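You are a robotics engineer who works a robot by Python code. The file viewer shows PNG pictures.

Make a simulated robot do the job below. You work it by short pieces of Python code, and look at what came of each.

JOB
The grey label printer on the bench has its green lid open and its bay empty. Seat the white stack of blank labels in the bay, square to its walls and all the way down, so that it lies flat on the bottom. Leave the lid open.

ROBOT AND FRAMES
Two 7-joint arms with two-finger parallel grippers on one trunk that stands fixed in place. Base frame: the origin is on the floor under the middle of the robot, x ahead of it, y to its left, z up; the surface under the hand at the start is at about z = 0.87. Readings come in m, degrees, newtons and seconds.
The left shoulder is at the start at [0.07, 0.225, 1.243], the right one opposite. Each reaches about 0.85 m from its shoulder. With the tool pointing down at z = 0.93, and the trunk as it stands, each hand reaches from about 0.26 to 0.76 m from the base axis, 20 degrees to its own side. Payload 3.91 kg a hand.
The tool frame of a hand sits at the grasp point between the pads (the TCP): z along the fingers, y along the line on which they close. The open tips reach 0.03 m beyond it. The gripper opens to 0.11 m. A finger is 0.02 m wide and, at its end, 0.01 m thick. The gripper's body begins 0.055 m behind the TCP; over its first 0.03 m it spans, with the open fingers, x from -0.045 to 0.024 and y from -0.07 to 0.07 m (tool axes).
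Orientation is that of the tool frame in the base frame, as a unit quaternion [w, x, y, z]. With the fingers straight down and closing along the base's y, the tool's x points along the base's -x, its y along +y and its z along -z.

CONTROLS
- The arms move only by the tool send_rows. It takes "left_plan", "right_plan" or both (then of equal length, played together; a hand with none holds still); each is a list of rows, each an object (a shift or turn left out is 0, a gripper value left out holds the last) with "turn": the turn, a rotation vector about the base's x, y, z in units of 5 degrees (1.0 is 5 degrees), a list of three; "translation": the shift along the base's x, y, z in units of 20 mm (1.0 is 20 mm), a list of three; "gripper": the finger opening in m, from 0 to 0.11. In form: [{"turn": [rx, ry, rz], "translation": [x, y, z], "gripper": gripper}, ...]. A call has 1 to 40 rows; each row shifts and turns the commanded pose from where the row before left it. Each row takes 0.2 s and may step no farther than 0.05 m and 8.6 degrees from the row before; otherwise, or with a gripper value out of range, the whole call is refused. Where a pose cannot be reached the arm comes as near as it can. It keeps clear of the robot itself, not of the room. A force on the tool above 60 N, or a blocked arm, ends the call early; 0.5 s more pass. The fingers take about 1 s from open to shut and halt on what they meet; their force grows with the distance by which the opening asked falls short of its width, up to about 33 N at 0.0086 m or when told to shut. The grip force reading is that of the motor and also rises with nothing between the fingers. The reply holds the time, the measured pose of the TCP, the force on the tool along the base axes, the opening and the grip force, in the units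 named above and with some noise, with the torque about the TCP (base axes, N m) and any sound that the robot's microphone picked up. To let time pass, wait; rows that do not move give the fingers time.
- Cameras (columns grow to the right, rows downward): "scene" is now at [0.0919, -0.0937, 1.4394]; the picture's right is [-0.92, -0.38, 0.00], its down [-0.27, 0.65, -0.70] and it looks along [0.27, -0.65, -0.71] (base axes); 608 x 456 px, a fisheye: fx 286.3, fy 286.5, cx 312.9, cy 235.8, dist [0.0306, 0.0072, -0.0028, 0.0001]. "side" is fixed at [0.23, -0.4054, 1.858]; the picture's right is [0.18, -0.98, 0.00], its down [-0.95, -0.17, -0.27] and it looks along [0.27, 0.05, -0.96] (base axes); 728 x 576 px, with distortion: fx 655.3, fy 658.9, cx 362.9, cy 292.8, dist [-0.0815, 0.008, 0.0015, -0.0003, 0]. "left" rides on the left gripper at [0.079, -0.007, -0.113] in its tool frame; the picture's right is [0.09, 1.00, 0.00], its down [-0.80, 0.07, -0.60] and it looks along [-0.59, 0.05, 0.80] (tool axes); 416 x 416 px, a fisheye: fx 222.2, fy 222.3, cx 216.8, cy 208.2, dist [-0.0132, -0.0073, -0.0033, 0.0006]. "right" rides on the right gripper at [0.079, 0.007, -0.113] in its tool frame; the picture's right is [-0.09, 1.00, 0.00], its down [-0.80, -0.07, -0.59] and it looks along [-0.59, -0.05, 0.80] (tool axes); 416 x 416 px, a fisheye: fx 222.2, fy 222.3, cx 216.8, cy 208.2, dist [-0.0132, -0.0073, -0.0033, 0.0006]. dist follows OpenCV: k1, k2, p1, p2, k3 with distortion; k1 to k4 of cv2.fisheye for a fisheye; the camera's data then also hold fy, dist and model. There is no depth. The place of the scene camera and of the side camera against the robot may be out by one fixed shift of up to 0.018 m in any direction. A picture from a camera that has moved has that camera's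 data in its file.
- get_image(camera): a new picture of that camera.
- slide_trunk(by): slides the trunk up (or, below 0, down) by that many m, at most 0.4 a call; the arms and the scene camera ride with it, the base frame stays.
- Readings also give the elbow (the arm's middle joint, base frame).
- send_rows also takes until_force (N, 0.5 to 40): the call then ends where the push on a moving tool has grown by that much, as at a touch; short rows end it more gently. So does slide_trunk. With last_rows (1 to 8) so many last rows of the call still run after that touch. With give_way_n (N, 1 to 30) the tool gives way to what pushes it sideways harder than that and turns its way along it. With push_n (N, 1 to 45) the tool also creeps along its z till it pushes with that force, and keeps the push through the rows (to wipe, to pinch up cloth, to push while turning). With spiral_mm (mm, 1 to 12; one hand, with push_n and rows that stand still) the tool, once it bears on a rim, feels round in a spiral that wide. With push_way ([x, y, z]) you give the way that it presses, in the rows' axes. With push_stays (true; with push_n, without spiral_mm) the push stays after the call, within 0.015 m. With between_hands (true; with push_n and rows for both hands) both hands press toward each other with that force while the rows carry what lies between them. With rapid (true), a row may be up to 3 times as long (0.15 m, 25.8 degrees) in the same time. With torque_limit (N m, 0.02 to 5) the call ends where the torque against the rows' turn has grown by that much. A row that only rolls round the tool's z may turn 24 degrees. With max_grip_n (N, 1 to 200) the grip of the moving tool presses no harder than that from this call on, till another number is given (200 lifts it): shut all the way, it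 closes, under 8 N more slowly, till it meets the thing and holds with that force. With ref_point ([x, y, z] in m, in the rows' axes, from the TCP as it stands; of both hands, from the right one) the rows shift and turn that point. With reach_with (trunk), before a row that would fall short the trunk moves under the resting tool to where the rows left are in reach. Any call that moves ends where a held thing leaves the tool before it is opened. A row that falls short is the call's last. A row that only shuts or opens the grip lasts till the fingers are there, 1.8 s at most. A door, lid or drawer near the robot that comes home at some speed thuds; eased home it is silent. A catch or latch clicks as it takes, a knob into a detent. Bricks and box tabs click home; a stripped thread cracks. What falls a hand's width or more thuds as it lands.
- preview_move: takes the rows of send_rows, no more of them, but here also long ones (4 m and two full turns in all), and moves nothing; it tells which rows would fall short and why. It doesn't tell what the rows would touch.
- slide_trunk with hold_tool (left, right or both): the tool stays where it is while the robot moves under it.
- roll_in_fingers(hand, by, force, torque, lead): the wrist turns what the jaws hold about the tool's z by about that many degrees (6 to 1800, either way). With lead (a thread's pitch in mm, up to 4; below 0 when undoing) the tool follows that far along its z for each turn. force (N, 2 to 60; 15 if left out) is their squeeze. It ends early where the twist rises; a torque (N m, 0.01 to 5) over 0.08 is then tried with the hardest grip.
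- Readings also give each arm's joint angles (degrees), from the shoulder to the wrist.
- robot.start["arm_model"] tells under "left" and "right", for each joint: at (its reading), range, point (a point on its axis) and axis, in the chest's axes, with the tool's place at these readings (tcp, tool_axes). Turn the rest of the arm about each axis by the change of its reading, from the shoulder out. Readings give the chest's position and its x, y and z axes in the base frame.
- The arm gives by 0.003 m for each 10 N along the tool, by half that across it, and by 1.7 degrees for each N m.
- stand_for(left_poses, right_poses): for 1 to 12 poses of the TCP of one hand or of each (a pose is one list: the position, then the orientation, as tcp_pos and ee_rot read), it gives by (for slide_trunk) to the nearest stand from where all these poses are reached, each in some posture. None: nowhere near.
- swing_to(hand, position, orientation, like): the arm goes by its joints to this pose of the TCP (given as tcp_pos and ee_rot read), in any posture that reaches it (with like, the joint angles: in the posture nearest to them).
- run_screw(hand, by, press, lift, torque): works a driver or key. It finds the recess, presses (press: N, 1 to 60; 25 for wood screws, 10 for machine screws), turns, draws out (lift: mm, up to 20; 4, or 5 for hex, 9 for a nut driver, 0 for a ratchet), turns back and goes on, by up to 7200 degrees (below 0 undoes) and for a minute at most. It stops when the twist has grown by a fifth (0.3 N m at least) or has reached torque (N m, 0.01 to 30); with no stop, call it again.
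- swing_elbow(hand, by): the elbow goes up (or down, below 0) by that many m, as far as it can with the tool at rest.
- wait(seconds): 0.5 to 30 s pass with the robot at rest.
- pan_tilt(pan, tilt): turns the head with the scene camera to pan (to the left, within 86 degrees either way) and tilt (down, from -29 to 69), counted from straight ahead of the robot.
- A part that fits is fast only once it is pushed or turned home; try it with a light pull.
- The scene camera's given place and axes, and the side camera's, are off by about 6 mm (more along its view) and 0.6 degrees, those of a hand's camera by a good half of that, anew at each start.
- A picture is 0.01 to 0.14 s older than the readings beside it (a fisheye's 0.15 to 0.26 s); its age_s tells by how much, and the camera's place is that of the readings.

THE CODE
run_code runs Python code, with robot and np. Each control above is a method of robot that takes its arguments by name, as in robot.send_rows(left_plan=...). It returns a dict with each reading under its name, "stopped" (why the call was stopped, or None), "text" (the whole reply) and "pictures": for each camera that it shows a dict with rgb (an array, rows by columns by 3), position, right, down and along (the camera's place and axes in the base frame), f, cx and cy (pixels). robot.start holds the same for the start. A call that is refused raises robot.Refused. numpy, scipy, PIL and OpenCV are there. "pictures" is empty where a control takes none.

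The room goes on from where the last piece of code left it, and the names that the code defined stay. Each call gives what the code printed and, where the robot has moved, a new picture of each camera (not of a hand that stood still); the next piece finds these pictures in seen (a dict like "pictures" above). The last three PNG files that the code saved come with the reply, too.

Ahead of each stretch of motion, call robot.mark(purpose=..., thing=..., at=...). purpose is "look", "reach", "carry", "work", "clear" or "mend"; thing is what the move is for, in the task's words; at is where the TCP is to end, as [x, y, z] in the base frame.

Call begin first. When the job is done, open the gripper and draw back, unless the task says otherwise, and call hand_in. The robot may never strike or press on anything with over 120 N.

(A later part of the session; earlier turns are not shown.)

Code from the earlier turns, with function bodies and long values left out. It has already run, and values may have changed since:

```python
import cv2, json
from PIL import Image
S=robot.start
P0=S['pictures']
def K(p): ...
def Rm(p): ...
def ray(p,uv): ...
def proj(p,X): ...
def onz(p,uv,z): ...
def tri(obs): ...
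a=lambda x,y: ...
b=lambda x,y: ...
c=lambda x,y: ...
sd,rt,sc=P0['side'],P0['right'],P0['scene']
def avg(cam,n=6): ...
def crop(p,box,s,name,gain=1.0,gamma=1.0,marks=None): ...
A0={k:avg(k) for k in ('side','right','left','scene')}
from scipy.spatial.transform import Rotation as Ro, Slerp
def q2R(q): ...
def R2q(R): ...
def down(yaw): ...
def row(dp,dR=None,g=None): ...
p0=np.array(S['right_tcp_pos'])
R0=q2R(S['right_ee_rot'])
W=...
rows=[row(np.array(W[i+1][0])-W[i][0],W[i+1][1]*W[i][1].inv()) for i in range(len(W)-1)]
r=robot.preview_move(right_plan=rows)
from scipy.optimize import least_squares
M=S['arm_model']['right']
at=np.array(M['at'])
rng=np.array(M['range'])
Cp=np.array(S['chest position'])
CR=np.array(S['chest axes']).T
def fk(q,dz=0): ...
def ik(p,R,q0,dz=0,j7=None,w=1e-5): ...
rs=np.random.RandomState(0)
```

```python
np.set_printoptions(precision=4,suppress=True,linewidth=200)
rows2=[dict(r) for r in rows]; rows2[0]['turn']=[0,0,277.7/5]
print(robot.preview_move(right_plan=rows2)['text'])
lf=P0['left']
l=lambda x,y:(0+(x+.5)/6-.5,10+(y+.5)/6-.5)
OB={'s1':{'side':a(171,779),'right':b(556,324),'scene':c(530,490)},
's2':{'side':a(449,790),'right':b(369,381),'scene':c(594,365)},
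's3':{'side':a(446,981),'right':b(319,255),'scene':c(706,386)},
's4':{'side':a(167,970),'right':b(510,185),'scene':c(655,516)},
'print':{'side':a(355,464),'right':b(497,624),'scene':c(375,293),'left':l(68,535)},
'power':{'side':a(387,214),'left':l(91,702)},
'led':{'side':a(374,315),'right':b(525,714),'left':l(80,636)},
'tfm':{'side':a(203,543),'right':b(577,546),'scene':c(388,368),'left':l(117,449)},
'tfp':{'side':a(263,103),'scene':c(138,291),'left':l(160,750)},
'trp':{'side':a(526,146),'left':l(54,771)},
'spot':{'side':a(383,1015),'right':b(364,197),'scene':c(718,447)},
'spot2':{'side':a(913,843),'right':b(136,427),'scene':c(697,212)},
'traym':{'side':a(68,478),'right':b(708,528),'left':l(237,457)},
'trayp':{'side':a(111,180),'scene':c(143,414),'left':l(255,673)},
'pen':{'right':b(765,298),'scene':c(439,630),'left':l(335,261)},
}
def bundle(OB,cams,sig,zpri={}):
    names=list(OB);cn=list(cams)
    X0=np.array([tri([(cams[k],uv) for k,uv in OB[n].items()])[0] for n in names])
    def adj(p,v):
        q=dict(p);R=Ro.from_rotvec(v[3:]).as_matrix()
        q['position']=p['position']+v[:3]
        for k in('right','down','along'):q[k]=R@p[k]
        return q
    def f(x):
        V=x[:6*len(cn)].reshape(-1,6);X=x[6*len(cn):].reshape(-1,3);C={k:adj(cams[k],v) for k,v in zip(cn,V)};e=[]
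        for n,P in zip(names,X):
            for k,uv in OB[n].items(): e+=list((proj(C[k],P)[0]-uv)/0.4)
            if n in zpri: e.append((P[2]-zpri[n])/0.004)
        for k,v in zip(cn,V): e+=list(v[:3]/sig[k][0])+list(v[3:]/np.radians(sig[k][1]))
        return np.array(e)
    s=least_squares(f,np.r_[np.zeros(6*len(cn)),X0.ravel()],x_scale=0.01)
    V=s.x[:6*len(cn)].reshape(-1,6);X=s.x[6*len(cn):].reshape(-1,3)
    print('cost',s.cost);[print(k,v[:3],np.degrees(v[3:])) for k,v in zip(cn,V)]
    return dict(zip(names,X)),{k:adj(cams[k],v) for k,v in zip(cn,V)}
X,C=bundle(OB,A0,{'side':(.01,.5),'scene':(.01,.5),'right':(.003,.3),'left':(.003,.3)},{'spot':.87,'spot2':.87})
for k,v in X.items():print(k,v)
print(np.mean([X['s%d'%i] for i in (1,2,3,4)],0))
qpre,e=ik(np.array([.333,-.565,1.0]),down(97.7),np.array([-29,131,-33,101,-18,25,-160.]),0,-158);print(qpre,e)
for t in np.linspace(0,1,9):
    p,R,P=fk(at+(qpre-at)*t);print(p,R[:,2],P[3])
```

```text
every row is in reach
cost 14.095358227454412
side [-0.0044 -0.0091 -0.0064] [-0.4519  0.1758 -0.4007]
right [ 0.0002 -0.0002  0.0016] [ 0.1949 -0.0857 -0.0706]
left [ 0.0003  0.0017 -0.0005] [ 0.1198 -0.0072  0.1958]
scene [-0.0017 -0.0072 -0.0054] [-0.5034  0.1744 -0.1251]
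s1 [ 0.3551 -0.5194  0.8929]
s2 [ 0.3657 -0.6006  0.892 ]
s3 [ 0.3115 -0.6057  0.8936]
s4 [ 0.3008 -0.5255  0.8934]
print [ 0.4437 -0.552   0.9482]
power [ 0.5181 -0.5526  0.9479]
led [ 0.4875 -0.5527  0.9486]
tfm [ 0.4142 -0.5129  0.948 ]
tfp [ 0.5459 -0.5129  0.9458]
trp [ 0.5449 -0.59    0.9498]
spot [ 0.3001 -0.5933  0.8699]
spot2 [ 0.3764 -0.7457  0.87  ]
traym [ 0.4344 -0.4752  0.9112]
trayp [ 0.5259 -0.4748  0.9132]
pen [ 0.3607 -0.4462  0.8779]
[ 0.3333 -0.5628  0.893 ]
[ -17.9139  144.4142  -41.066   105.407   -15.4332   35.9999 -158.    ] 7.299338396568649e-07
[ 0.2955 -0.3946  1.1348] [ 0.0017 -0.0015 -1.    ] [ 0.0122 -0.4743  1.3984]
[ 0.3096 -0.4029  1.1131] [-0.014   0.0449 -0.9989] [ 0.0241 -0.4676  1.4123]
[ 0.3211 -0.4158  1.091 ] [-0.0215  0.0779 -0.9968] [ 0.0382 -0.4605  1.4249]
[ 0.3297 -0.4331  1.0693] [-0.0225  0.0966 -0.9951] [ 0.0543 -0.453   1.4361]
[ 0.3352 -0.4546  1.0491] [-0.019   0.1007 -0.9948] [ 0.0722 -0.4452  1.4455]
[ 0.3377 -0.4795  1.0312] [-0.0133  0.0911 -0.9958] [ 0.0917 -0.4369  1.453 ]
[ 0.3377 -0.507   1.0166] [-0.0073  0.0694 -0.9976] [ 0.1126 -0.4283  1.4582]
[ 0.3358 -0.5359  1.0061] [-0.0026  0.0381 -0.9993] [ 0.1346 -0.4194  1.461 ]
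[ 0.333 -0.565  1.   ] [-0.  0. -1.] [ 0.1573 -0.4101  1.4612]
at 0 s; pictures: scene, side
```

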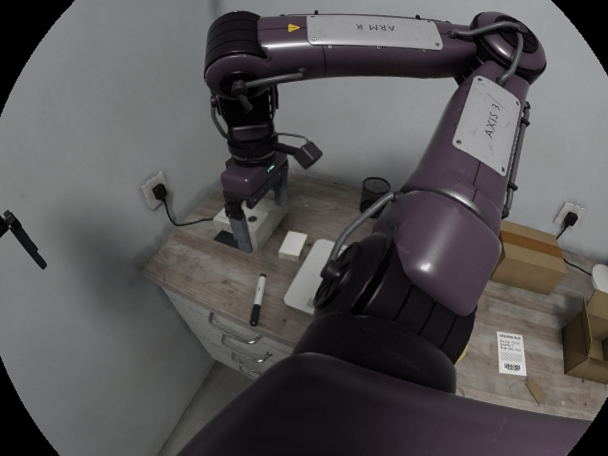

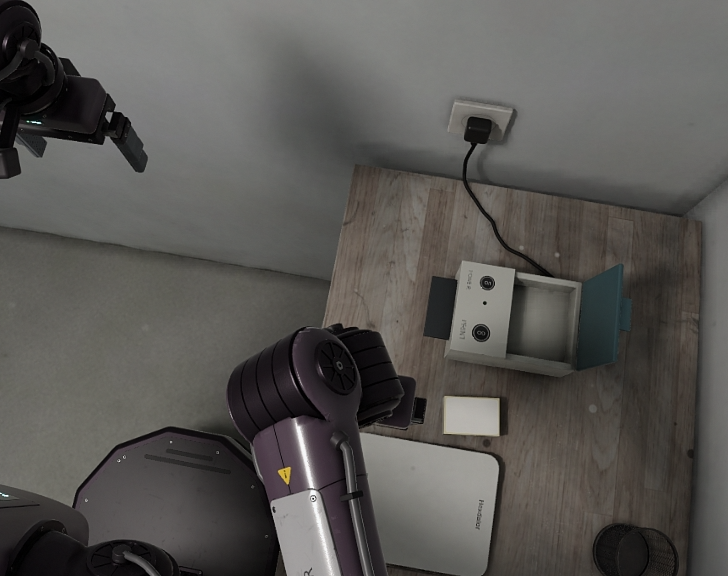

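```python
print('scale edge',onz(C['side'],a(0,1005),.89),onz(C['side'],a(250,1046),.89),onz(C['right'],b(400,158),.89),onz(C['right'],b(600,116),.89))
cmd={'p':p0.copy(),'R':R0}
def show(r):
    print('stopped',r['stopped'],'t',r['t']); R=q2R(r['right_ee_rot']).as_matrix()
    print(r['right_tcp_pos'],'yaw',round(np.degrees(np.arctan2(R[1,0],R[0,0])),2),'z',R[:,2],'F',r['right_contact_force'],'T',r['right_wrist_torque'],'w',r['right_gripper_width'],r['right_finger_force'],r['right_joint angles'],r['chest position'])
tgt=np.array([.333,-.563,.985]);n=34
ss=lambda t:t*t*(3-2*t)
sxy=ss(np.linspace(0,1,n+1)); sz=ss(np.linspace(0,1,n+1)**1.5)
path=p0+np.c_[sxy,sxy,sz]*(tgt-p0)
plan=[row(path[i+1]-path[i],Ro.from_rotvec([0,0,np.radians(277.5/n)]),0.068 if i>=22 else None) for i in range(n)]
print(robot.preview_move(right_plan=plan)['text'])
robot.mark(purpose='reach',thing='white stack of blank labels',at=[.333,-.563,.904])
r=robot.send_rows(right_plan=plan);show(r);r1=r
A1={k:avg(k) for k in ('side','right','scene')}
crop(A1['right'],(0,0,416,416),3,'a.png',1.0,0.8,[proj(A1['right'],[X['s%d'%i] for i in (1,2,3,4)])])
```

```text
scale edge [ 0.2833 -0.4799  0.89  ] [ 0.2839 -0.5527  0.89  ] [ 0.2842 -0.5648  0.89  ] [ 0.2833 -0.4903  0.89  ]
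every row is in reach
stopped None t 8.1
[0.3317, -0.5608, 0.9854] yaw 97.38 z [-0.0043  0.0011 -1.    ] F [-0.3, 0.1, -0.1] T [-0.02, 0.02, -0.02] w 0.0683 0.1 [-11.9, 136.4, -37.1, 105.8, -29.3, 31.8, -164.4] [0.004, -0.003, 1.2408]
at 8 s; pictures: scene, right, side, a.png
```

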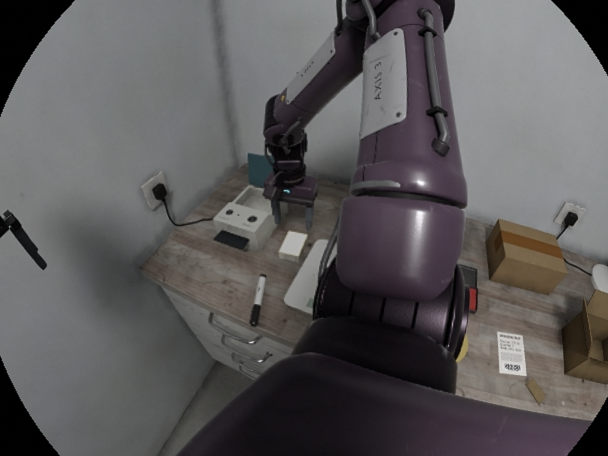

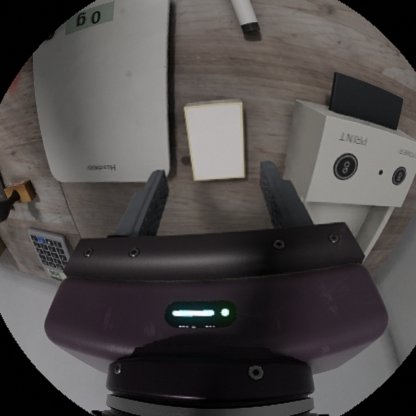

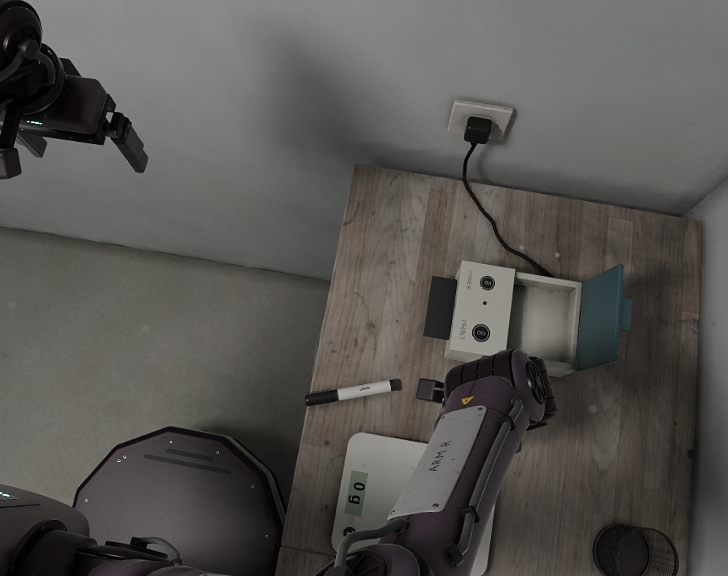

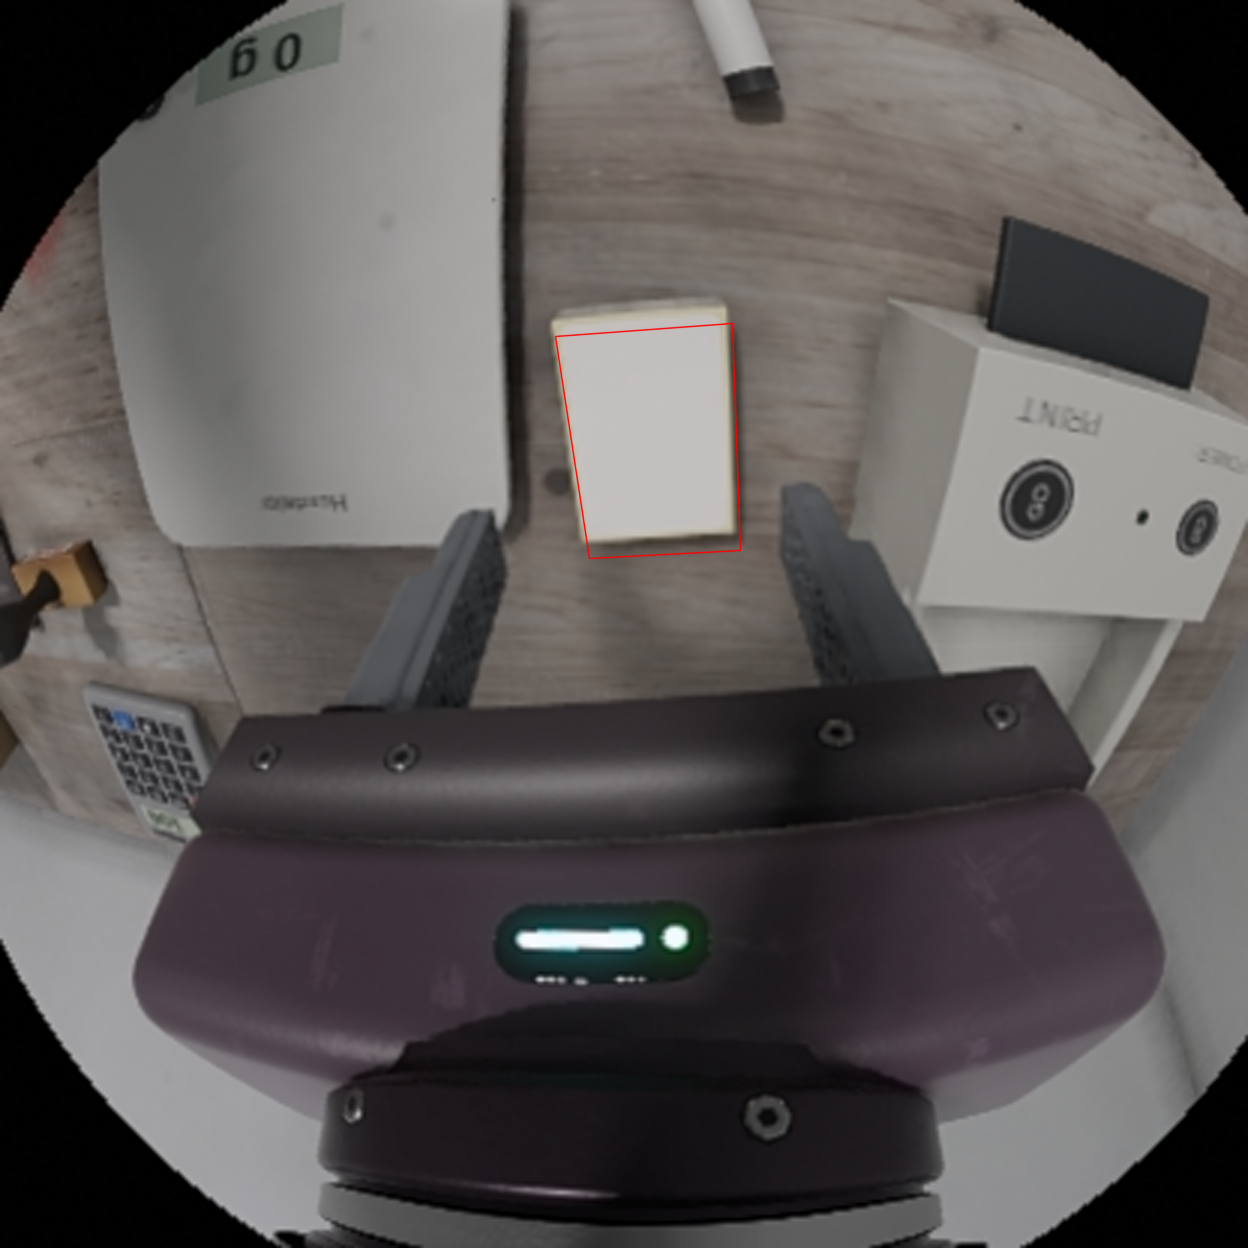

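```python
crop(A1['right'],(140,85,290,215),8,'a.png',1.1,0.8)
crop(A1['right'],(276,60,416,220),7,'b.png',1.1,0.8)
crop(A1['scene'],(205,145,320,270),9,'c.png',1.3,0.8)
```

```text
at 8 s; pictures: a.png, b.png, c.png
```

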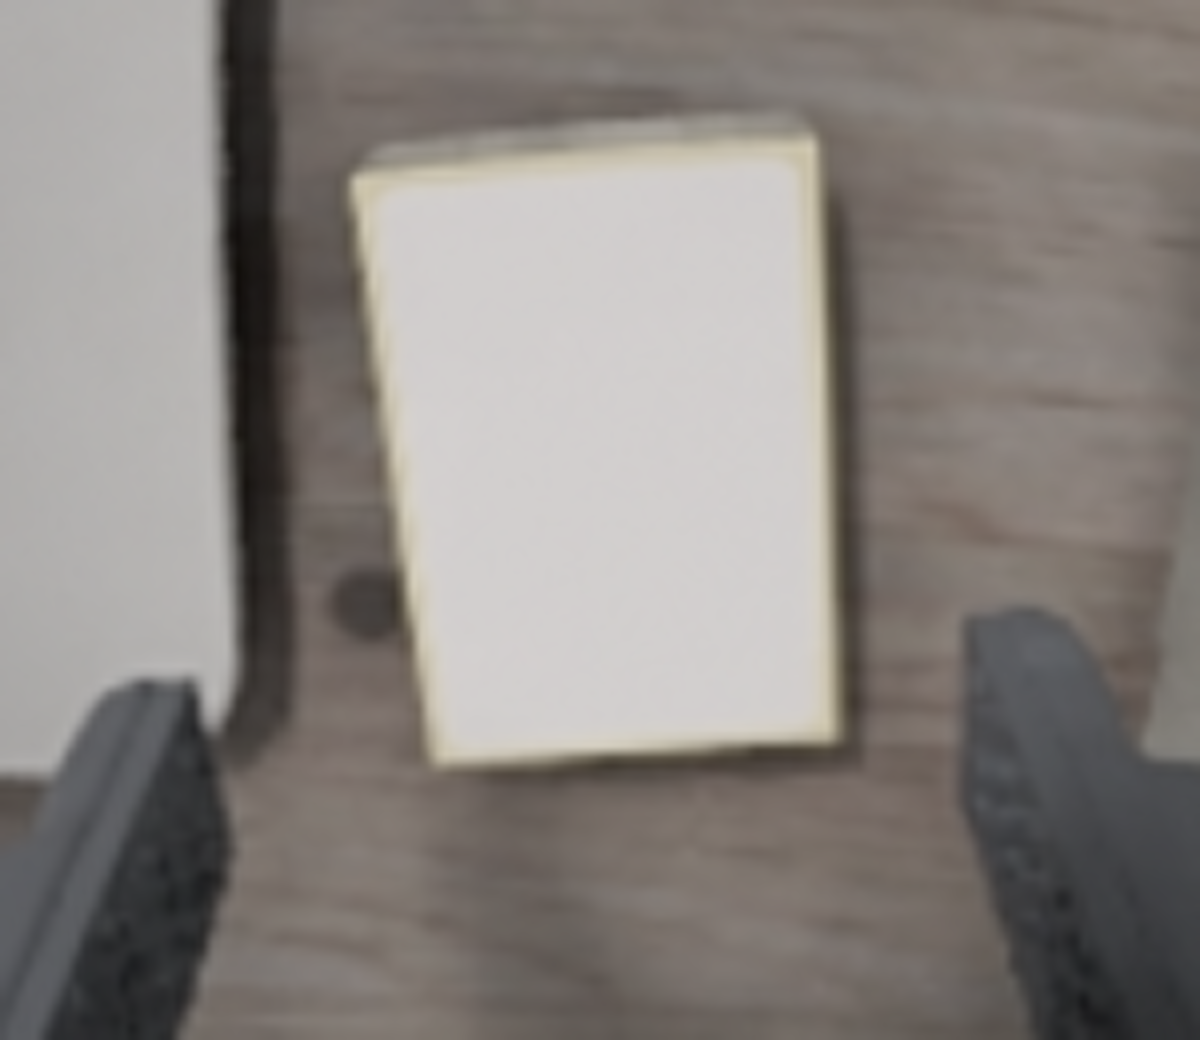

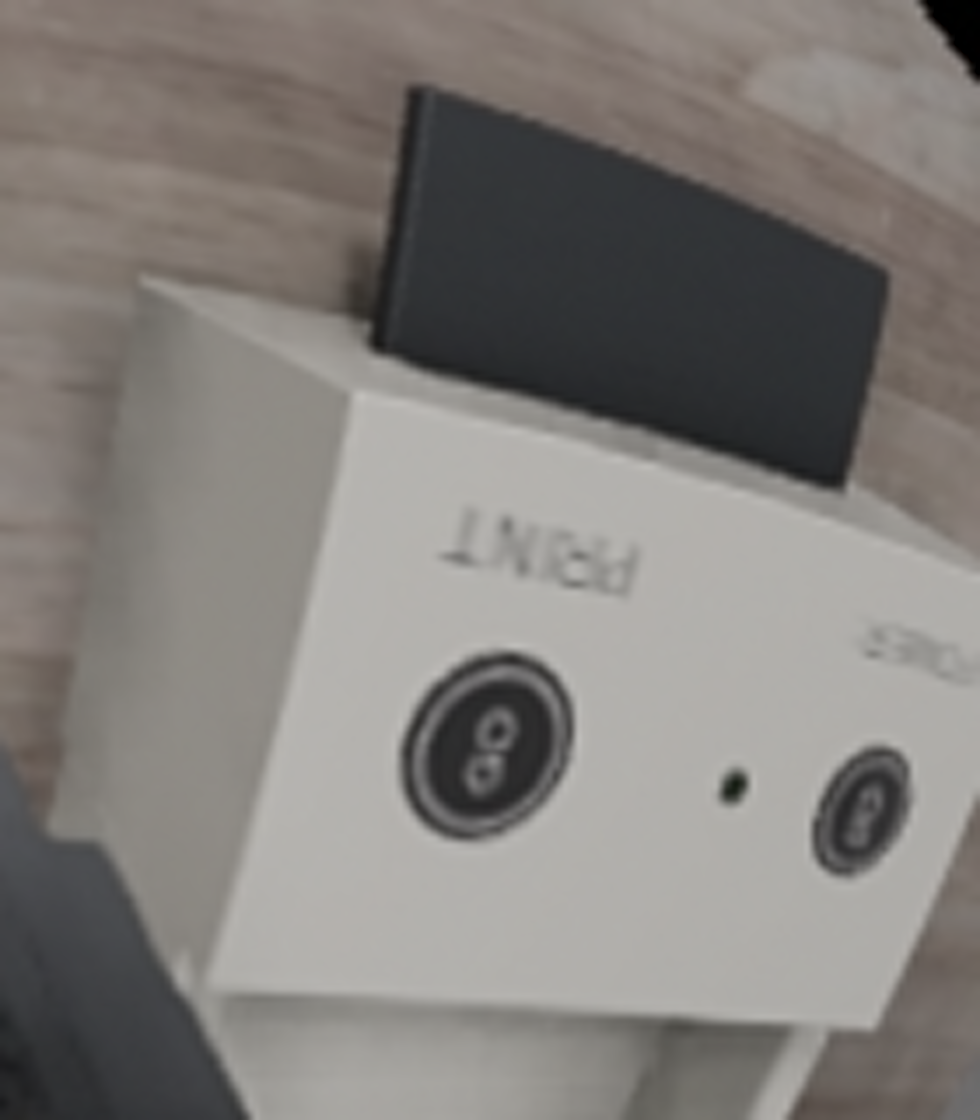

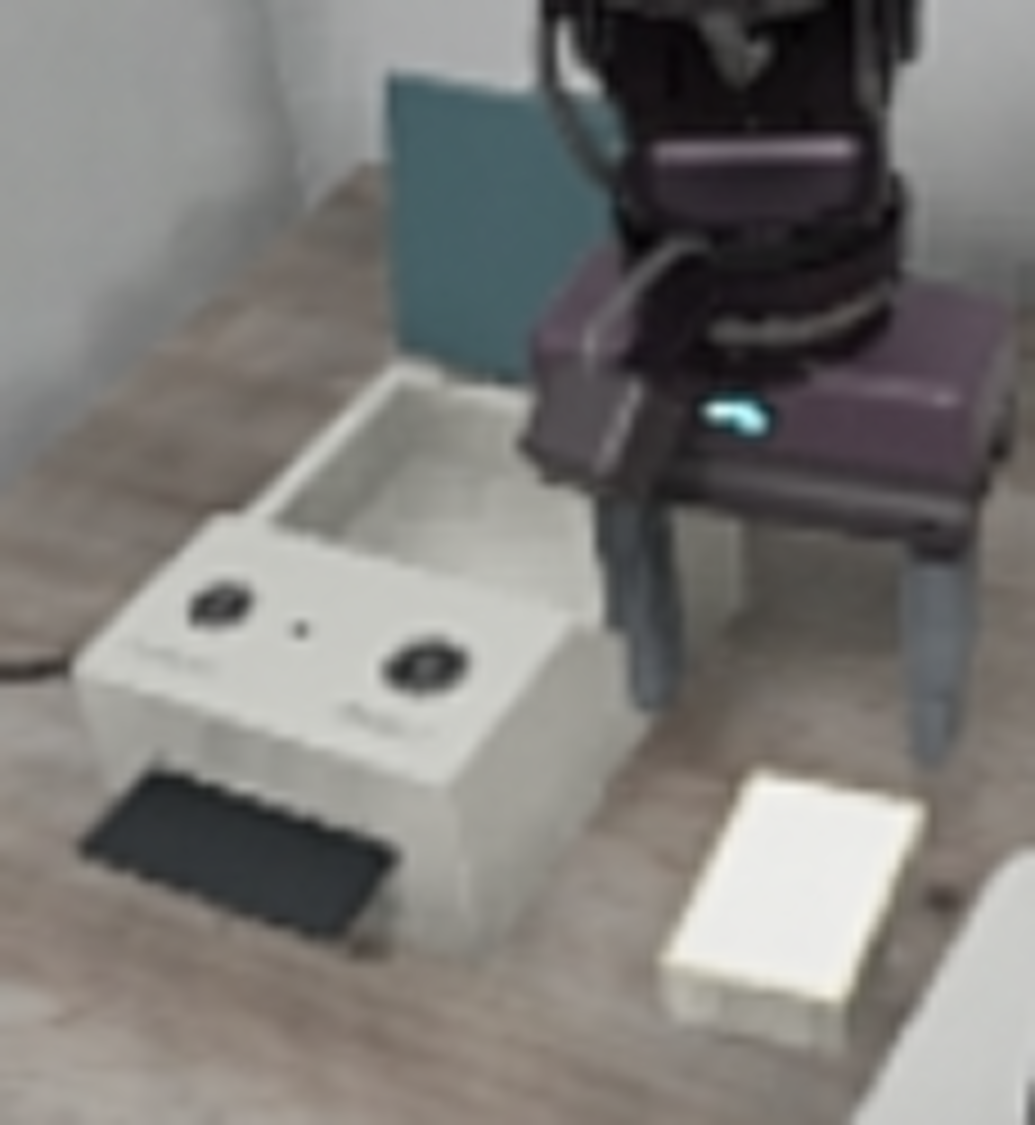

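```python
def mk(x0,y0,s): return lambda x,y:(x0+(x+.5)/s-.5,y0+(y+.5)/s-.5)
d=mk(140,85,8);e_=mk(276,60,7);g=mk(205,145,9);a8=mk(490,250,8);b7=mk(40,110,7);f3=mk(30,140,3)
OB.pop('pen',None)
for n,uv in {'s1':d(818,133),'s2':d(841,743),'s3':d(433,770),'s4':d(351,173),'spot':d(370,604),'print':e_(490,747),'power':e_(863,812),'led':e_(734,786),'tfm':e_(354,392),'trp':e_(877,1031),'traym':e_(424,89),'trayp':e_(890,272)}.items(): OB[n]['r1']=uv
OB['trm']={'side':a(477,591),'r1':e_(208,990),'scene':g(578,622)}
OB['bfm']={'side':a(174,590),'r1':e_(141,275)}
OB['power']['scene']=g(221,605);OB['led']['scene']=g(301,629)
OB['rip']={'side':a8(690,303),'scene':g(410,386)}
OB['rop']={'side':a8(738,262),'scene':g(400,362)}
OB['flp']={'side':a8(640,347),'scene':g(415,455)}
OB['lidp']={'side':a8(1040,106),'scene':g(386,76)}
OB['lidm']={'side':a8(990,892),'right':b7(30,905)}
OB['rom']={'side':a8(684,968),'right':b7(252,661)}
OB['brm']={'side':a8(565,1018),'right':b7(355,540)}
OB['sb1']={'r1':d(797,110),'right':b(569,302),'scene':c(534,528)}
OB['sb4']={'r1':d(378,146),'right':b(527,176),'scene':c(652,550)}
# nominal mount
def toolpose(r): return np.array(r['right_tcp_pos']),q2R(r['right_ee_rot']).as_matrix()
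gi=[robot.get_image(camera='right') for _ in range(3)]
print(gi[0].keys()); print([x['pictures']['right']['position'] for x in gi])
tp,tR=toolpose(S); mp0=tR.T@(A0['right']['position']-tp); mR0=tR.T@Rm(A0['right'])
tp,tR=toolpose(r1); mp=tR.T@(A1['right']['position']-tp); mR=tR.T@Rm(A1['right']); print(mp0,mp,mR0,mR)
mp=(mp+mp0)/2;mR=Ro.from_matrix((mR+mR0)/2).as_matrix()
TC=dict(A1['right']);TC.update(position=mp,right=mR[:,0],down=mR[:,1],along=mR[:,2])
tips=[(d(193,680),1,-.0683/2),(d(234,850),-1,-.0683/2),(d(967,620),1,.0683/2),(d(961,800),-1,.0683/2),(b7(692,442),1,-.055),(b7(731,590),-1,-.055),(f3(777,63),1,.055),(f3(770,130),-1,.055)]
for uv,sx,y in tips: print(onz(TC,uv,.03),y)
def adj(p,v):
    q=dict(p);R0_=Rm(p);R=R0_@Ro.from_rotvec(v[3:]).as_matrix()
    q['position']=p['position']+R0_@v[:3]; q.update(right=R[:,0],down=R[:,1],along=R[:,2]);return q
def bundle2(OB,cams,zpri={},extra=None):
    names=list(OB);grp={k:('right' if k[0]=='r' else k) for k in cams};gn=['side','scene','left','right'];hv=[k for k in cams if k[0]=='r']
    sig={'side':(.01,.5),'scene':(.01,.5),'right':(.003,.3),'left':(.003,.3)}
    X0=np.array([tri([(cams[k],uv) for k,uv in OB[n].items()])[0] for n in names]);nv=6*(len(gn)+len(hv))
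    def un(x):
        V=x[:nv].reshape(-1,6);G=dict(zip(gn,V));H=dict(zip(hv,V[4:]))
        return G,H,{k:adj(cams[k],G[grp[k]]+H.get(k,0)) for k in cams},dict(zip(names,x[nv+2:].reshape(-1,3)))
    def f(x):
        G,H,C,X=un(x);e=[]
        for k in cams:
            ns=[n for n in names if k in OB[n]]
            e+=list(((proj(C[k],[X[n] for n in ns])-[OB[n][k] for n in ns])/0.4).ravel())
        for n in zpri: e.append((X[n][2]-zpri[n])/0.006); e.append((X[n][2]-np.mean([X[m][2] for m in zpri]))/0.0005)
        for k,v in G.items(): e+=list(v[:3]/sig[k][0])+list(v[3:]/np.radians(sig[k][1]))
        for k,v in H.items(): e+=list(v[:3]/.0005)+list(v[3:]/np.radians(.08))
        T=adj(TC,G['right']);hx,tz=x[nv:nv+2]
        e+=list(((proj(T,[[sx*hx,y,tz] for _,sx,y in tips])-[t[0] for t in tips])/0.8).ravel());e+=[(hx-.01)/.001,(tz-.03)/.001]
        if extra: e+=extra(X)
        return np.array(e)
    s=least_squares(f,np.r_[np.zeros(nv),.01,.03,X0.ravel()],x_scale=0.01,loss='soft_l1',f_scale=2)
    G,H,C,X=un(s.x);print('cost',s.cost,s.x[nv:nv+2]);[print(k,v[:3],np.degrees(v[3:])) for k,v in G.items()]
    return X,C,G
cams=dict(A0);cams['r1']=A1['right']
zp={n:.87 for n in('spot','spot2','bfm','brm','sb1','sb4')}
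X,C,G=bundle2(OB,cams,zp)
for k,v in X.items():print(k,v)
sc_=np.mean([X['s%d'%i] for i in (1,2,3,4)],0);v=X['s1']+X['s4']-X['s2']-X['s3'];print(sc_,np.degrees(np.arctan2(v[1],v[0])),np.linalg.norm(v)/2,np.linalg.norm(X['s1']-X['s4']))
```

```text
dict_keys(['stopped', 'text', 'taken', 'pictures'])
[array([ 0.3302, -0.4833,  1.099 ]), array([ 0.3302, -0.4833,  1.099 ]), array([ 0.3302, -0.4833,  1.099 ])]
[ 0.0785  0.0061 -0.1143] [ 0.0772  0.008  -0.1135] [[-0.0879 -0.8013 -0.5918]
 [ 0.9962 -0.0697 -0.0534]
 [ 0.0015 -0.5942  0.8043]] [[-0.0872 -0.8012 -0.5919]
 [ 0.9962 -0.0687 -0.0537]
 [ 0.0024 -0.5944  0.8042]]
[ 0.0104 -0.0383  0.03  ] -0.03415
[-0.0081 -0.0381  0.03  ] -0.03415
[0.0102 0.0322 0.03  ] 0.03415
[-0.0086  0.0318  0.03  ] 0.03415
[ 0.0103 -0.0587  0.03  ] -0.055
[-0.0088 -0.0593  0.03  ] -0.055
[0.0103 0.0534 0.03  ] 0.055
[-0.0086  0.0529  0.03  ] 0.055
cost 36.18153804115734 [0.0093 0.0291]
side [0.0128 0.009  0.0106] [-0.1163  0.0673  0.3906]
scene [0.0037 0.0027 0.0128] [ 0.3815  0.1589 -0.1132]
left [ 0.0021 -0.0005  0.0025] [-0.1156  0.4257  0.0861]
right [0.0023 0.0006 0.0024] [-0.0231  0.2394  0.1199]
s1 [ 0.3563 -0.5155  0.8913]
s2 [ 0.3667 -0.5961  0.8906]
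s3 [ 0.3127 -0.6012  0.8927]
s4 [ 0.3028 -0.5224  0.8901]
print [ 0.4446 -0.5487  0.945 ]
power [ 0.5189 -0.5492  0.9444]
led [ 0.4886 -0.549   0.9449]
tfm [ 0.4149 -0.5096  0.9445]
tfp [ 0.5464 -0.5096  0.9432]
trp [ 0.5456 -0.5863  0.9459]
spot [ 0.3016 -0.5885  0.8687]
spot2 [ 0.3772 -0.7398  0.8688]
traym [ 0.4359 -0.4719  0.909 ]
trayp [ 0.5265 -0.4716  0.9108]
trm [ 0.4156 -0.5874  0.9431]
bfm [ 0.4155 -0.5097  0.8688]
rip [ 0.5375 -0.681   0.9321]
rop [ 0.5457 -0.6883  0.9353]
flp [ 0.5375 -0.6804  0.9034]
lidp [ 0.5457 -0.706   1.0368]
lidm [ 0.4136 -0.7056  1.0394]
rom [ 0.4156 -0.6895  0.9344]
brm [ 0.416  -0.6871  0.8687]
sb1 [ 0.3561 -0.516   0.8687]
sb4 [ 0.3038 -0.5227  0.8689]
[ 0.3346 -0.5588  0.8911] 97.2633881846035 0.08031450110869252 0.05396258195906847
at 8 s; pictures: none, as the robot has not moved
```

```python
def tcp_from(p):
    R=Ro.from_matrix(Rm(p)@mR.T); return p['position']-R.as_matrix()@mp,R
pc,Rc=tcp_from(A1['right']);print(pc)
def line(p,R,p2,R2,n,g=None):
    s=ss(np.linspace(0,1,n+1));rv=(R2*R.inv()).as_rotvec()
    return [row((p2-p)*(s[i+1]-s[i]),Ro.from_rotvec(rv*(s[i+1]-s[i])),g) for i in range(n)]
pg=np.array([.3346,-.5588,.9025])
robot.mark(purpose='reach',thing='white stack of blank labels',at=pg.tolist())
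plan=line(pc,Rc,pg,down(97.3),9)+[{'gripper':0.0}]
r=robot.send_rows(right_plan=plan,max_grip_n=18);show(r);r2=r;print(r['text'])
A2={k:avg(k) for k in ('right',)}
print(tcp_from(A2['right'])[0])
crop(A2['right'],(0,0,416,416),3,'a.png',1.0,0.8,[proj(adj(A2['right'],G['right']),[X['s%d'%i] for i in (1,2,3,4)])])
```

```text
[ 0.3327 -0.5613  0.985 ]
stopped None t 12.3
[0.3335, -0.5597, 0.9044] yaw 97.46 z [ 0.0002 -0.0028 -1.    ] F [-0.1, 0.6, 0.2] T [0.07, 0.05, -0.01] w 0.0535 15.8 [-23.6, 126.8, -31.7, 101.8, -26.6, 22.6, -164.4] [0.0042, -0.0025, 1.2418]
t: 12.3
left_tcp_pos: [0.5077, -0.0597, 1.2276]
left_ee_rot: [-0.001, 0.0, 1.0, 0.001]
left_contact_force: [0.0, -0.3, -0.1]
left_wrist_torque: [-0.02, 0.01, 0.02]
left_gripper_width: 0.1099
left_finger_force: 0.0
left_joint angles: [152.1, -13.7, -142.8, 74.3, -25.2, 74.0, -165.5]
left_elbow: [0.2183, 0.1442, 1.4916]
right_tcp_pos: [0.3335, -0.5597, 0.9044]
right_ee_rot: [0.001, 0.66, 0.752, -0.001]
right_contact_force: [-0.1, 0.6, 0.2]
right_wrist_torque: [0.07, 0.05, -0.01]
right_gripper_width: 0.0535
right_finger_force: 15.8
right_joint angles: [-23.6, 126.8, -31.7, 101.8, -26.6, 22.6, -164.4]
right_elbow: [0.1534, -0.4729, 1.393]
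right joints allow a turn about the tool's z of: [360.0, -20.0]
trunk travel left (down, up): [-0.738, 0.202]
chest position: [0.0042, -0.0025, 1.2418]
chest axes: [[1.0, 0.0, -0.0033], [0.0, 1.0, 0.0026], [0.0033, -0.0026, 1.0]]
head pan, tilt: [-67.4, 45.0]
[ 0.3336 -0.5583  0.9034]
at 12 s; pictures: scene, right, side, a.png
```

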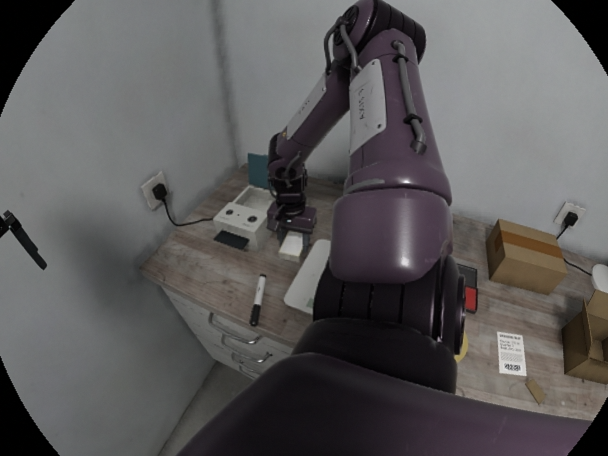

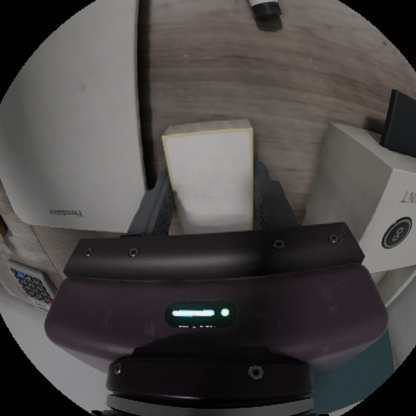

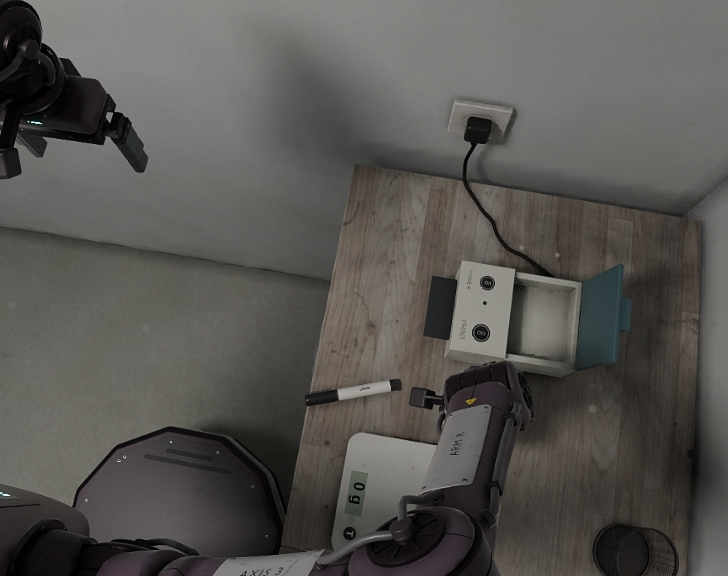

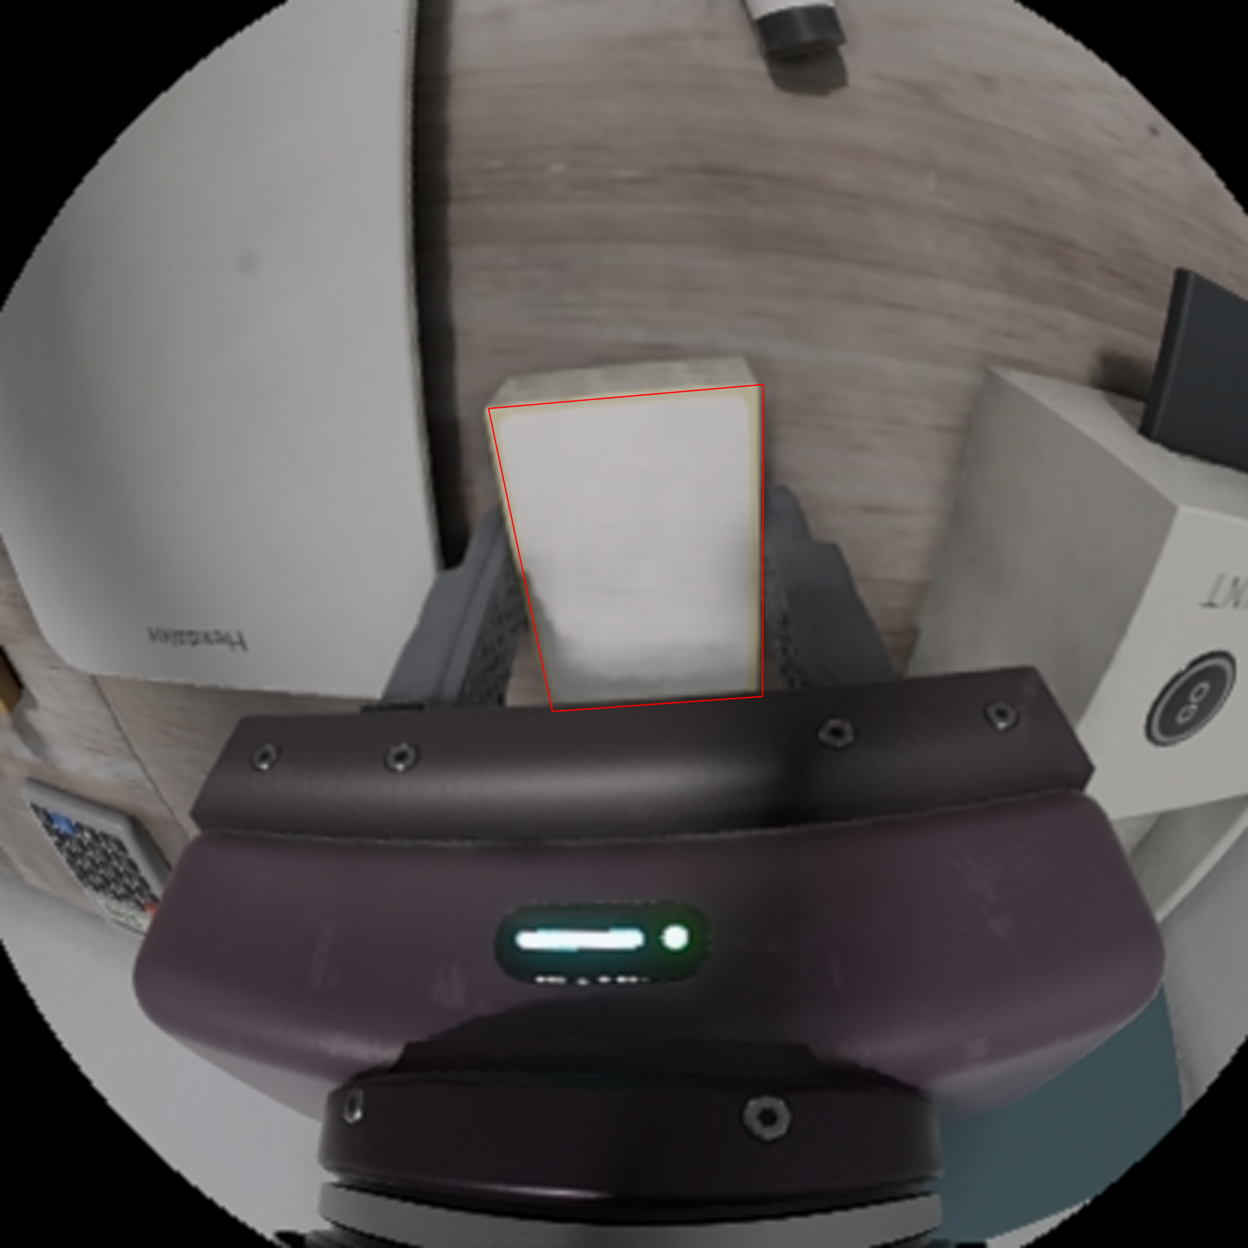

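```python
pc,Rc=tcp_from(A2['right'])
pt=np.array([.4803,-.6335,.993]);n=18
t=np.linspace(0,1,n+1)
sxy=ss(np.clip((t-.27)/.73,0,1)); z=pc[2]+(1.005-pc[2])*ss(np.clip(t/.45,0,1))+(pt[2]-1.005)*ss(np.clip((t-.7)/.3,0,1))
path=np.c_[pc[0]+(pt[0]-pc[0])*sxy,pc[1]+(pt[1]-pc[1])*sxy,z];print(path)
rv=(down(90)*Rc.inv()).as_rotvec()
plan=[row(path[i+1]-path[i],Ro.from_rotvec(rv*(sxy[i+1]-sxy[i]))) for i in range(n)]
pv=robot.preview_move(right_plan=plan+[row([0,0,-.02])]*3+[row([0,0,-.008])])['text'];print(pv)
if 'every row' in pv:
    robot.mark(purpose='carry',thing='white stack of blank labels',at=[.4803,-.6335,.937])
    r=robot.send_rows(right_plan=plan);show(r);r3=r
    A3={k:avg(k) for k in ('right','side','scene')}
    print(tcp_from(A3['right'])[0])
    c3=adj(A3['right'],G['right'])
    crop(A3['right'],(58,0,378,270),4,'a.png',1.1,0.8,[proj(c3,X[k]) for k in ('print','power','led','tfm','tfp','trp','trm','rip','rop','rom','flp')])
```

```text
[[ 0.3336 -0.5583  0.9034]
 [ 0.3336 -0.5583  0.9077]
 [ 0.3336 -0.5583  0.9189]
 [ 0.3336 -0.5583  0.9349]
 [ 0.3336 -0.5583  0.9533]
 [ 0.3337 -0.5583  0.9718]
 [ 0.3367 -0.5599  0.9881]
 [ 0.344  -0.5636  0.9999]
 [ 0.3547 -0.5691  1.005 ]
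 [ 0.3681 -0.576   1.005 ]
 [ 0.3834 -0.5838  1.005 ]
 [ 0.3998 -0.5922  1.005 ]
 [ 0.4165 -0.6008  1.005 ]
 [ 0.4327 -0.6091  1.0048]
 [ 0.4478 -0.6168  1.003 ]
 [ 0.4609 -0.6235  1.    ]
 [ 0.4711 -0.6288  0.9967]
 [ 0.4779 -0.6323  0.9941]
 [ 0.4803 -0.6335  0.993 ]]
every row is in reach
stopped None t 16.4
[0.4796, -0.6353, 0.9926] yaw 90.32 z [ 0.0014  0.0042 -1.    ] F [-0.6, 1.2, -0.9] T [0.01, 0.0, 0.0] w 0.0535 16.4 [-48.6, 135.9, -13.1, 63.5, -27.0, 52.8, -155.7] [0.0053, -0.0034, 1.2441]
[ 0.4802 -0.6365  0.9934]
at 16 s; pictures: scene, right, side, a.png
```

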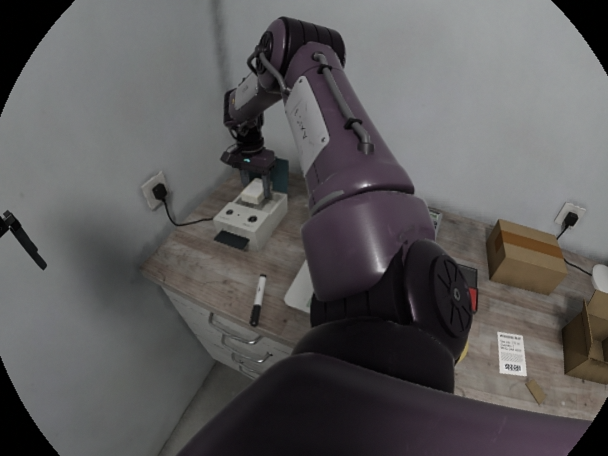

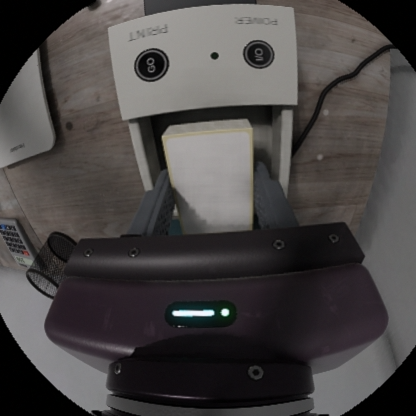

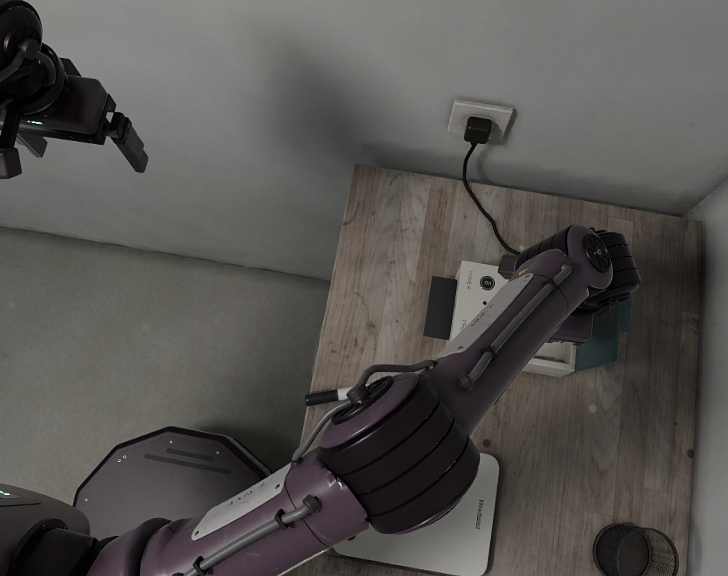

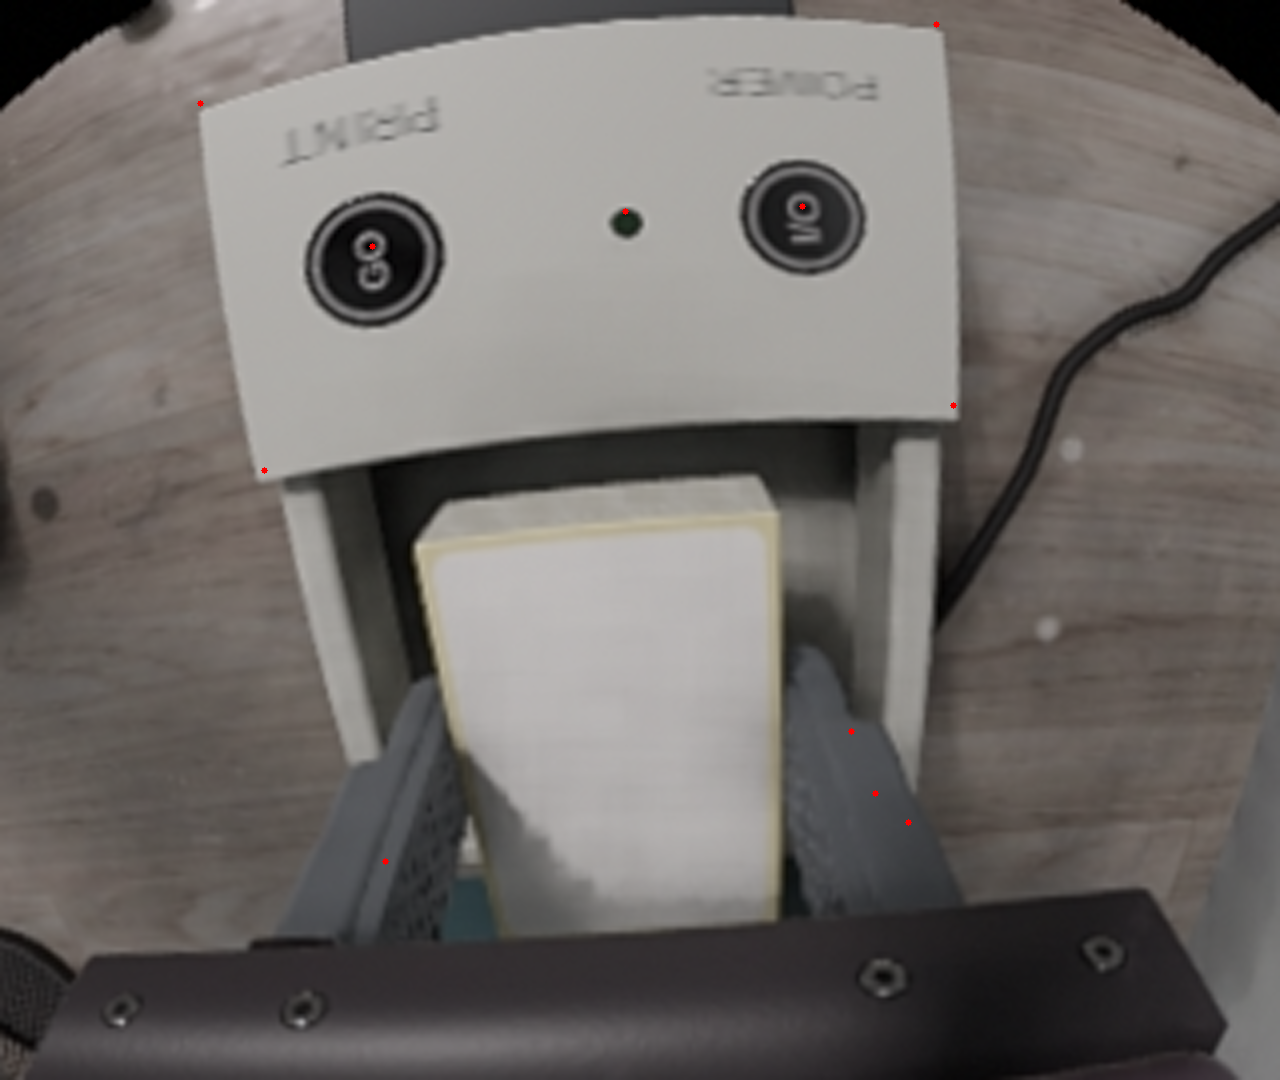

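```python
h=mk(58,0,4);k3=mk(0,0,3)
for n_,uv in {'print':h(373,259),'power':h(804,216),'led':h(626,223),'tfm':h(198,112),'tfp':h(942,31),'trp':h(958,419),'trm':h(259,481),'spot':h(44,502)}.items(): OB[n_]['r3']=uv
for n_,uv in {'print':k3(1192,699),'tfm':k3(1179,505),'bfm':k3(988,366),'traym':k3(1189,270)}.items(): OB[n_]['r2']=uv
OB['w1']={'side':a(557,39),'r3':h(1072,449)};OB['w2']={'side':a(736,74),'r3':h(1047,629)}
cams['r2']=A2['right'];cams['r3']=A3['right'];zp.update(w1=.87,w2=.87)
def ex(X):
    zt=np.mean([X[k][2] for k in('tfm','tfp','trp','trm')]);zr=np.mean([X[k][2] for k in('rip','rop','rom')])
    return [(X[k][2]-zt)/.0002 for k in('tfm','tfp','trp','trm')]+[(X[k][2]-zr)/.0002 for k in('rip','rop','rom')]+list((X['rip']-X['flp'])[:2]/.0002)
X,C,G=bundle2(OB,cams,zp,ex)
for k,v in X.items():print(k,v)
c3=C['r3'];T=adj(TC,G['right'])
Rt=Rm(c3)@Rm(T).T;ptool=c3['position']-Rt@T['position'];print('tool',ptool,np.degrees(np.arctan2(Rt[1,0],Rt[0,0])),Rt[:,2])
for nm,uv,zz in (('top L',h(414,545),.0125),('top R',h(779,511),.0125),('bot L',h(447,501),.0345),('bot R',h(757,475),.0345),('edge L',h(498,930),.0125),('edge R',h(780,910),.0125)):
    q=onz(T,uv,zz);print(nm,q,ptool+Rt@q)
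for nm,uv in (('rim in L',h(320,490)),('rim in L',h(380,750)),('rim in R',h(895,438)),('rim in R',h(886,720))):print(nm,onz(c3,uv,X['rip'][2]))
for zz in(.9,.905):
  for nm,uv in (('floor L',h(371,470)),('floor L',h(412,680)),('floor R',h(857,428)),('floor R',h(853,680))):print(nm,onz(c3,uv,zz))
v=X['trp']-X['trm']+X['tfp']-X['tfm'];print('printer yaw',np.degrees(np.arctan2(v[1],v[0])))
```

```text
cost 49.253816739589595 [0.0093 0.0289]
side [0.0101 0.0093 0.0069] [-0.0317  0.2741  0.6161]
scene [0.0035 0.0034 0.0101] [0.4173 0.2302 0.1143]
left [0.0023 0.     0.0018] [-0.1528  0.4403  0.0572]
right [0.0028 0.0006 0.0023] [-0.0622  0.0402  0.284 ]
s1 [ 0.3565 -0.5162  0.8905]
s2 [ 0.3666 -0.5972  0.8897]
s3 [ 0.3123 -0.602   0.8919]
s4 [ 0.3027 -0.5228  0.8892]
print [ 0.445  -0.5501  0.9445]
power [ 0.5197 -0.5506  0.944 ]
led [ 0.4892 -0.5505  0.9444]
tfm [ 0.4151 -0.5103  0.944 ]
tfp [ 0.5476 -0.5108  0.944 ]
trp [ 0.5475 -0.5887  0.944 ]
spot [ 0.3013 -0.5894  0.8675]
spot2 [ 0.3766 -0.7418  0.8678]
traym [ 0.4359 -0.4724  0.9106]
trayp [ 0.5277 -0.4729  0.9101]
trm [ 0.415 -0.588  0.944]
bfm [ 0.4163 -0.5109  0.8679]
rip [ 0.5376 -0.6827  0.9333]
rop [ 0.5468 -0.6913  0.9333]
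flp [ 0.5376 -0.6827  0.9033]
lidp [ 0.5457 -0.7083  1.0372]
lidm [ 0.4131 -0.7074  1.0392]
rom [ 0.4155 -0.6914  0.9333]
brm [ 0.4158 -0.689   0.8677]
sb1 [ 0.3563 -0.5167  0.8677]
sb4 [ 0.3037 -0.5232  0.8679]
w1 [ 0.6114 -0.6094  0.8678]
w2 [ 0.6092 -0.6674  0.8678]
tool [ 0.4804 -0.6357  0.993 ] 90.24357143820644 [ 0.0045  0.0032 -0.9999]
top L [ 0.0397 -0.0265  0.0125] [ 0.4537 -0.596   0.9805]
top R [0.0395 0.0271 0.0125] [ 0.5074 -0.596   0.9807]
bot L [ 0.0405 -0.0257  0.0345] [ 0.4547 -0.5952  0.9585]
bot R [0.0397 0.0267 0.0345] [ 0.5071 -0.5957  0.9587]
edge L [-0.0367 -0.0273  0.0125] [ 0.4533 -0.6725  0.9802]
edge R [-0.0366  0.0268  0.0125] [ 0.5074 -0.6721  0.9805]
rim in L [ 0.4228 -0.5945  0.9333]
rim in L [ 0.4221 -0.657   0.9333]
rim in R [ 0.5382 -0.5948  0.9333]
rim in R [ 0.5384 -0.6596  0.9333]
floor L [ 0.4238 -0.5985  0.9   ]
floor L [ 0.423  -0.6556  0.9   ]
floor R [ 0.5383 -0.599   0.9   ]
floor R [ 0.5382 -0.666   0.9   ]
floor L [ 0.4254 -0.5975  0.905 ]
floor L [ 0.4246 -0.6533  0.905 ]
floor R [ 0.5371 -0.5981  0.905 ]
floor R [ 0.537  -0.6635  0.905 ]
printer yaw -0.2758679524988903
at 16 s; pictures: none, as the robot has not moved
```

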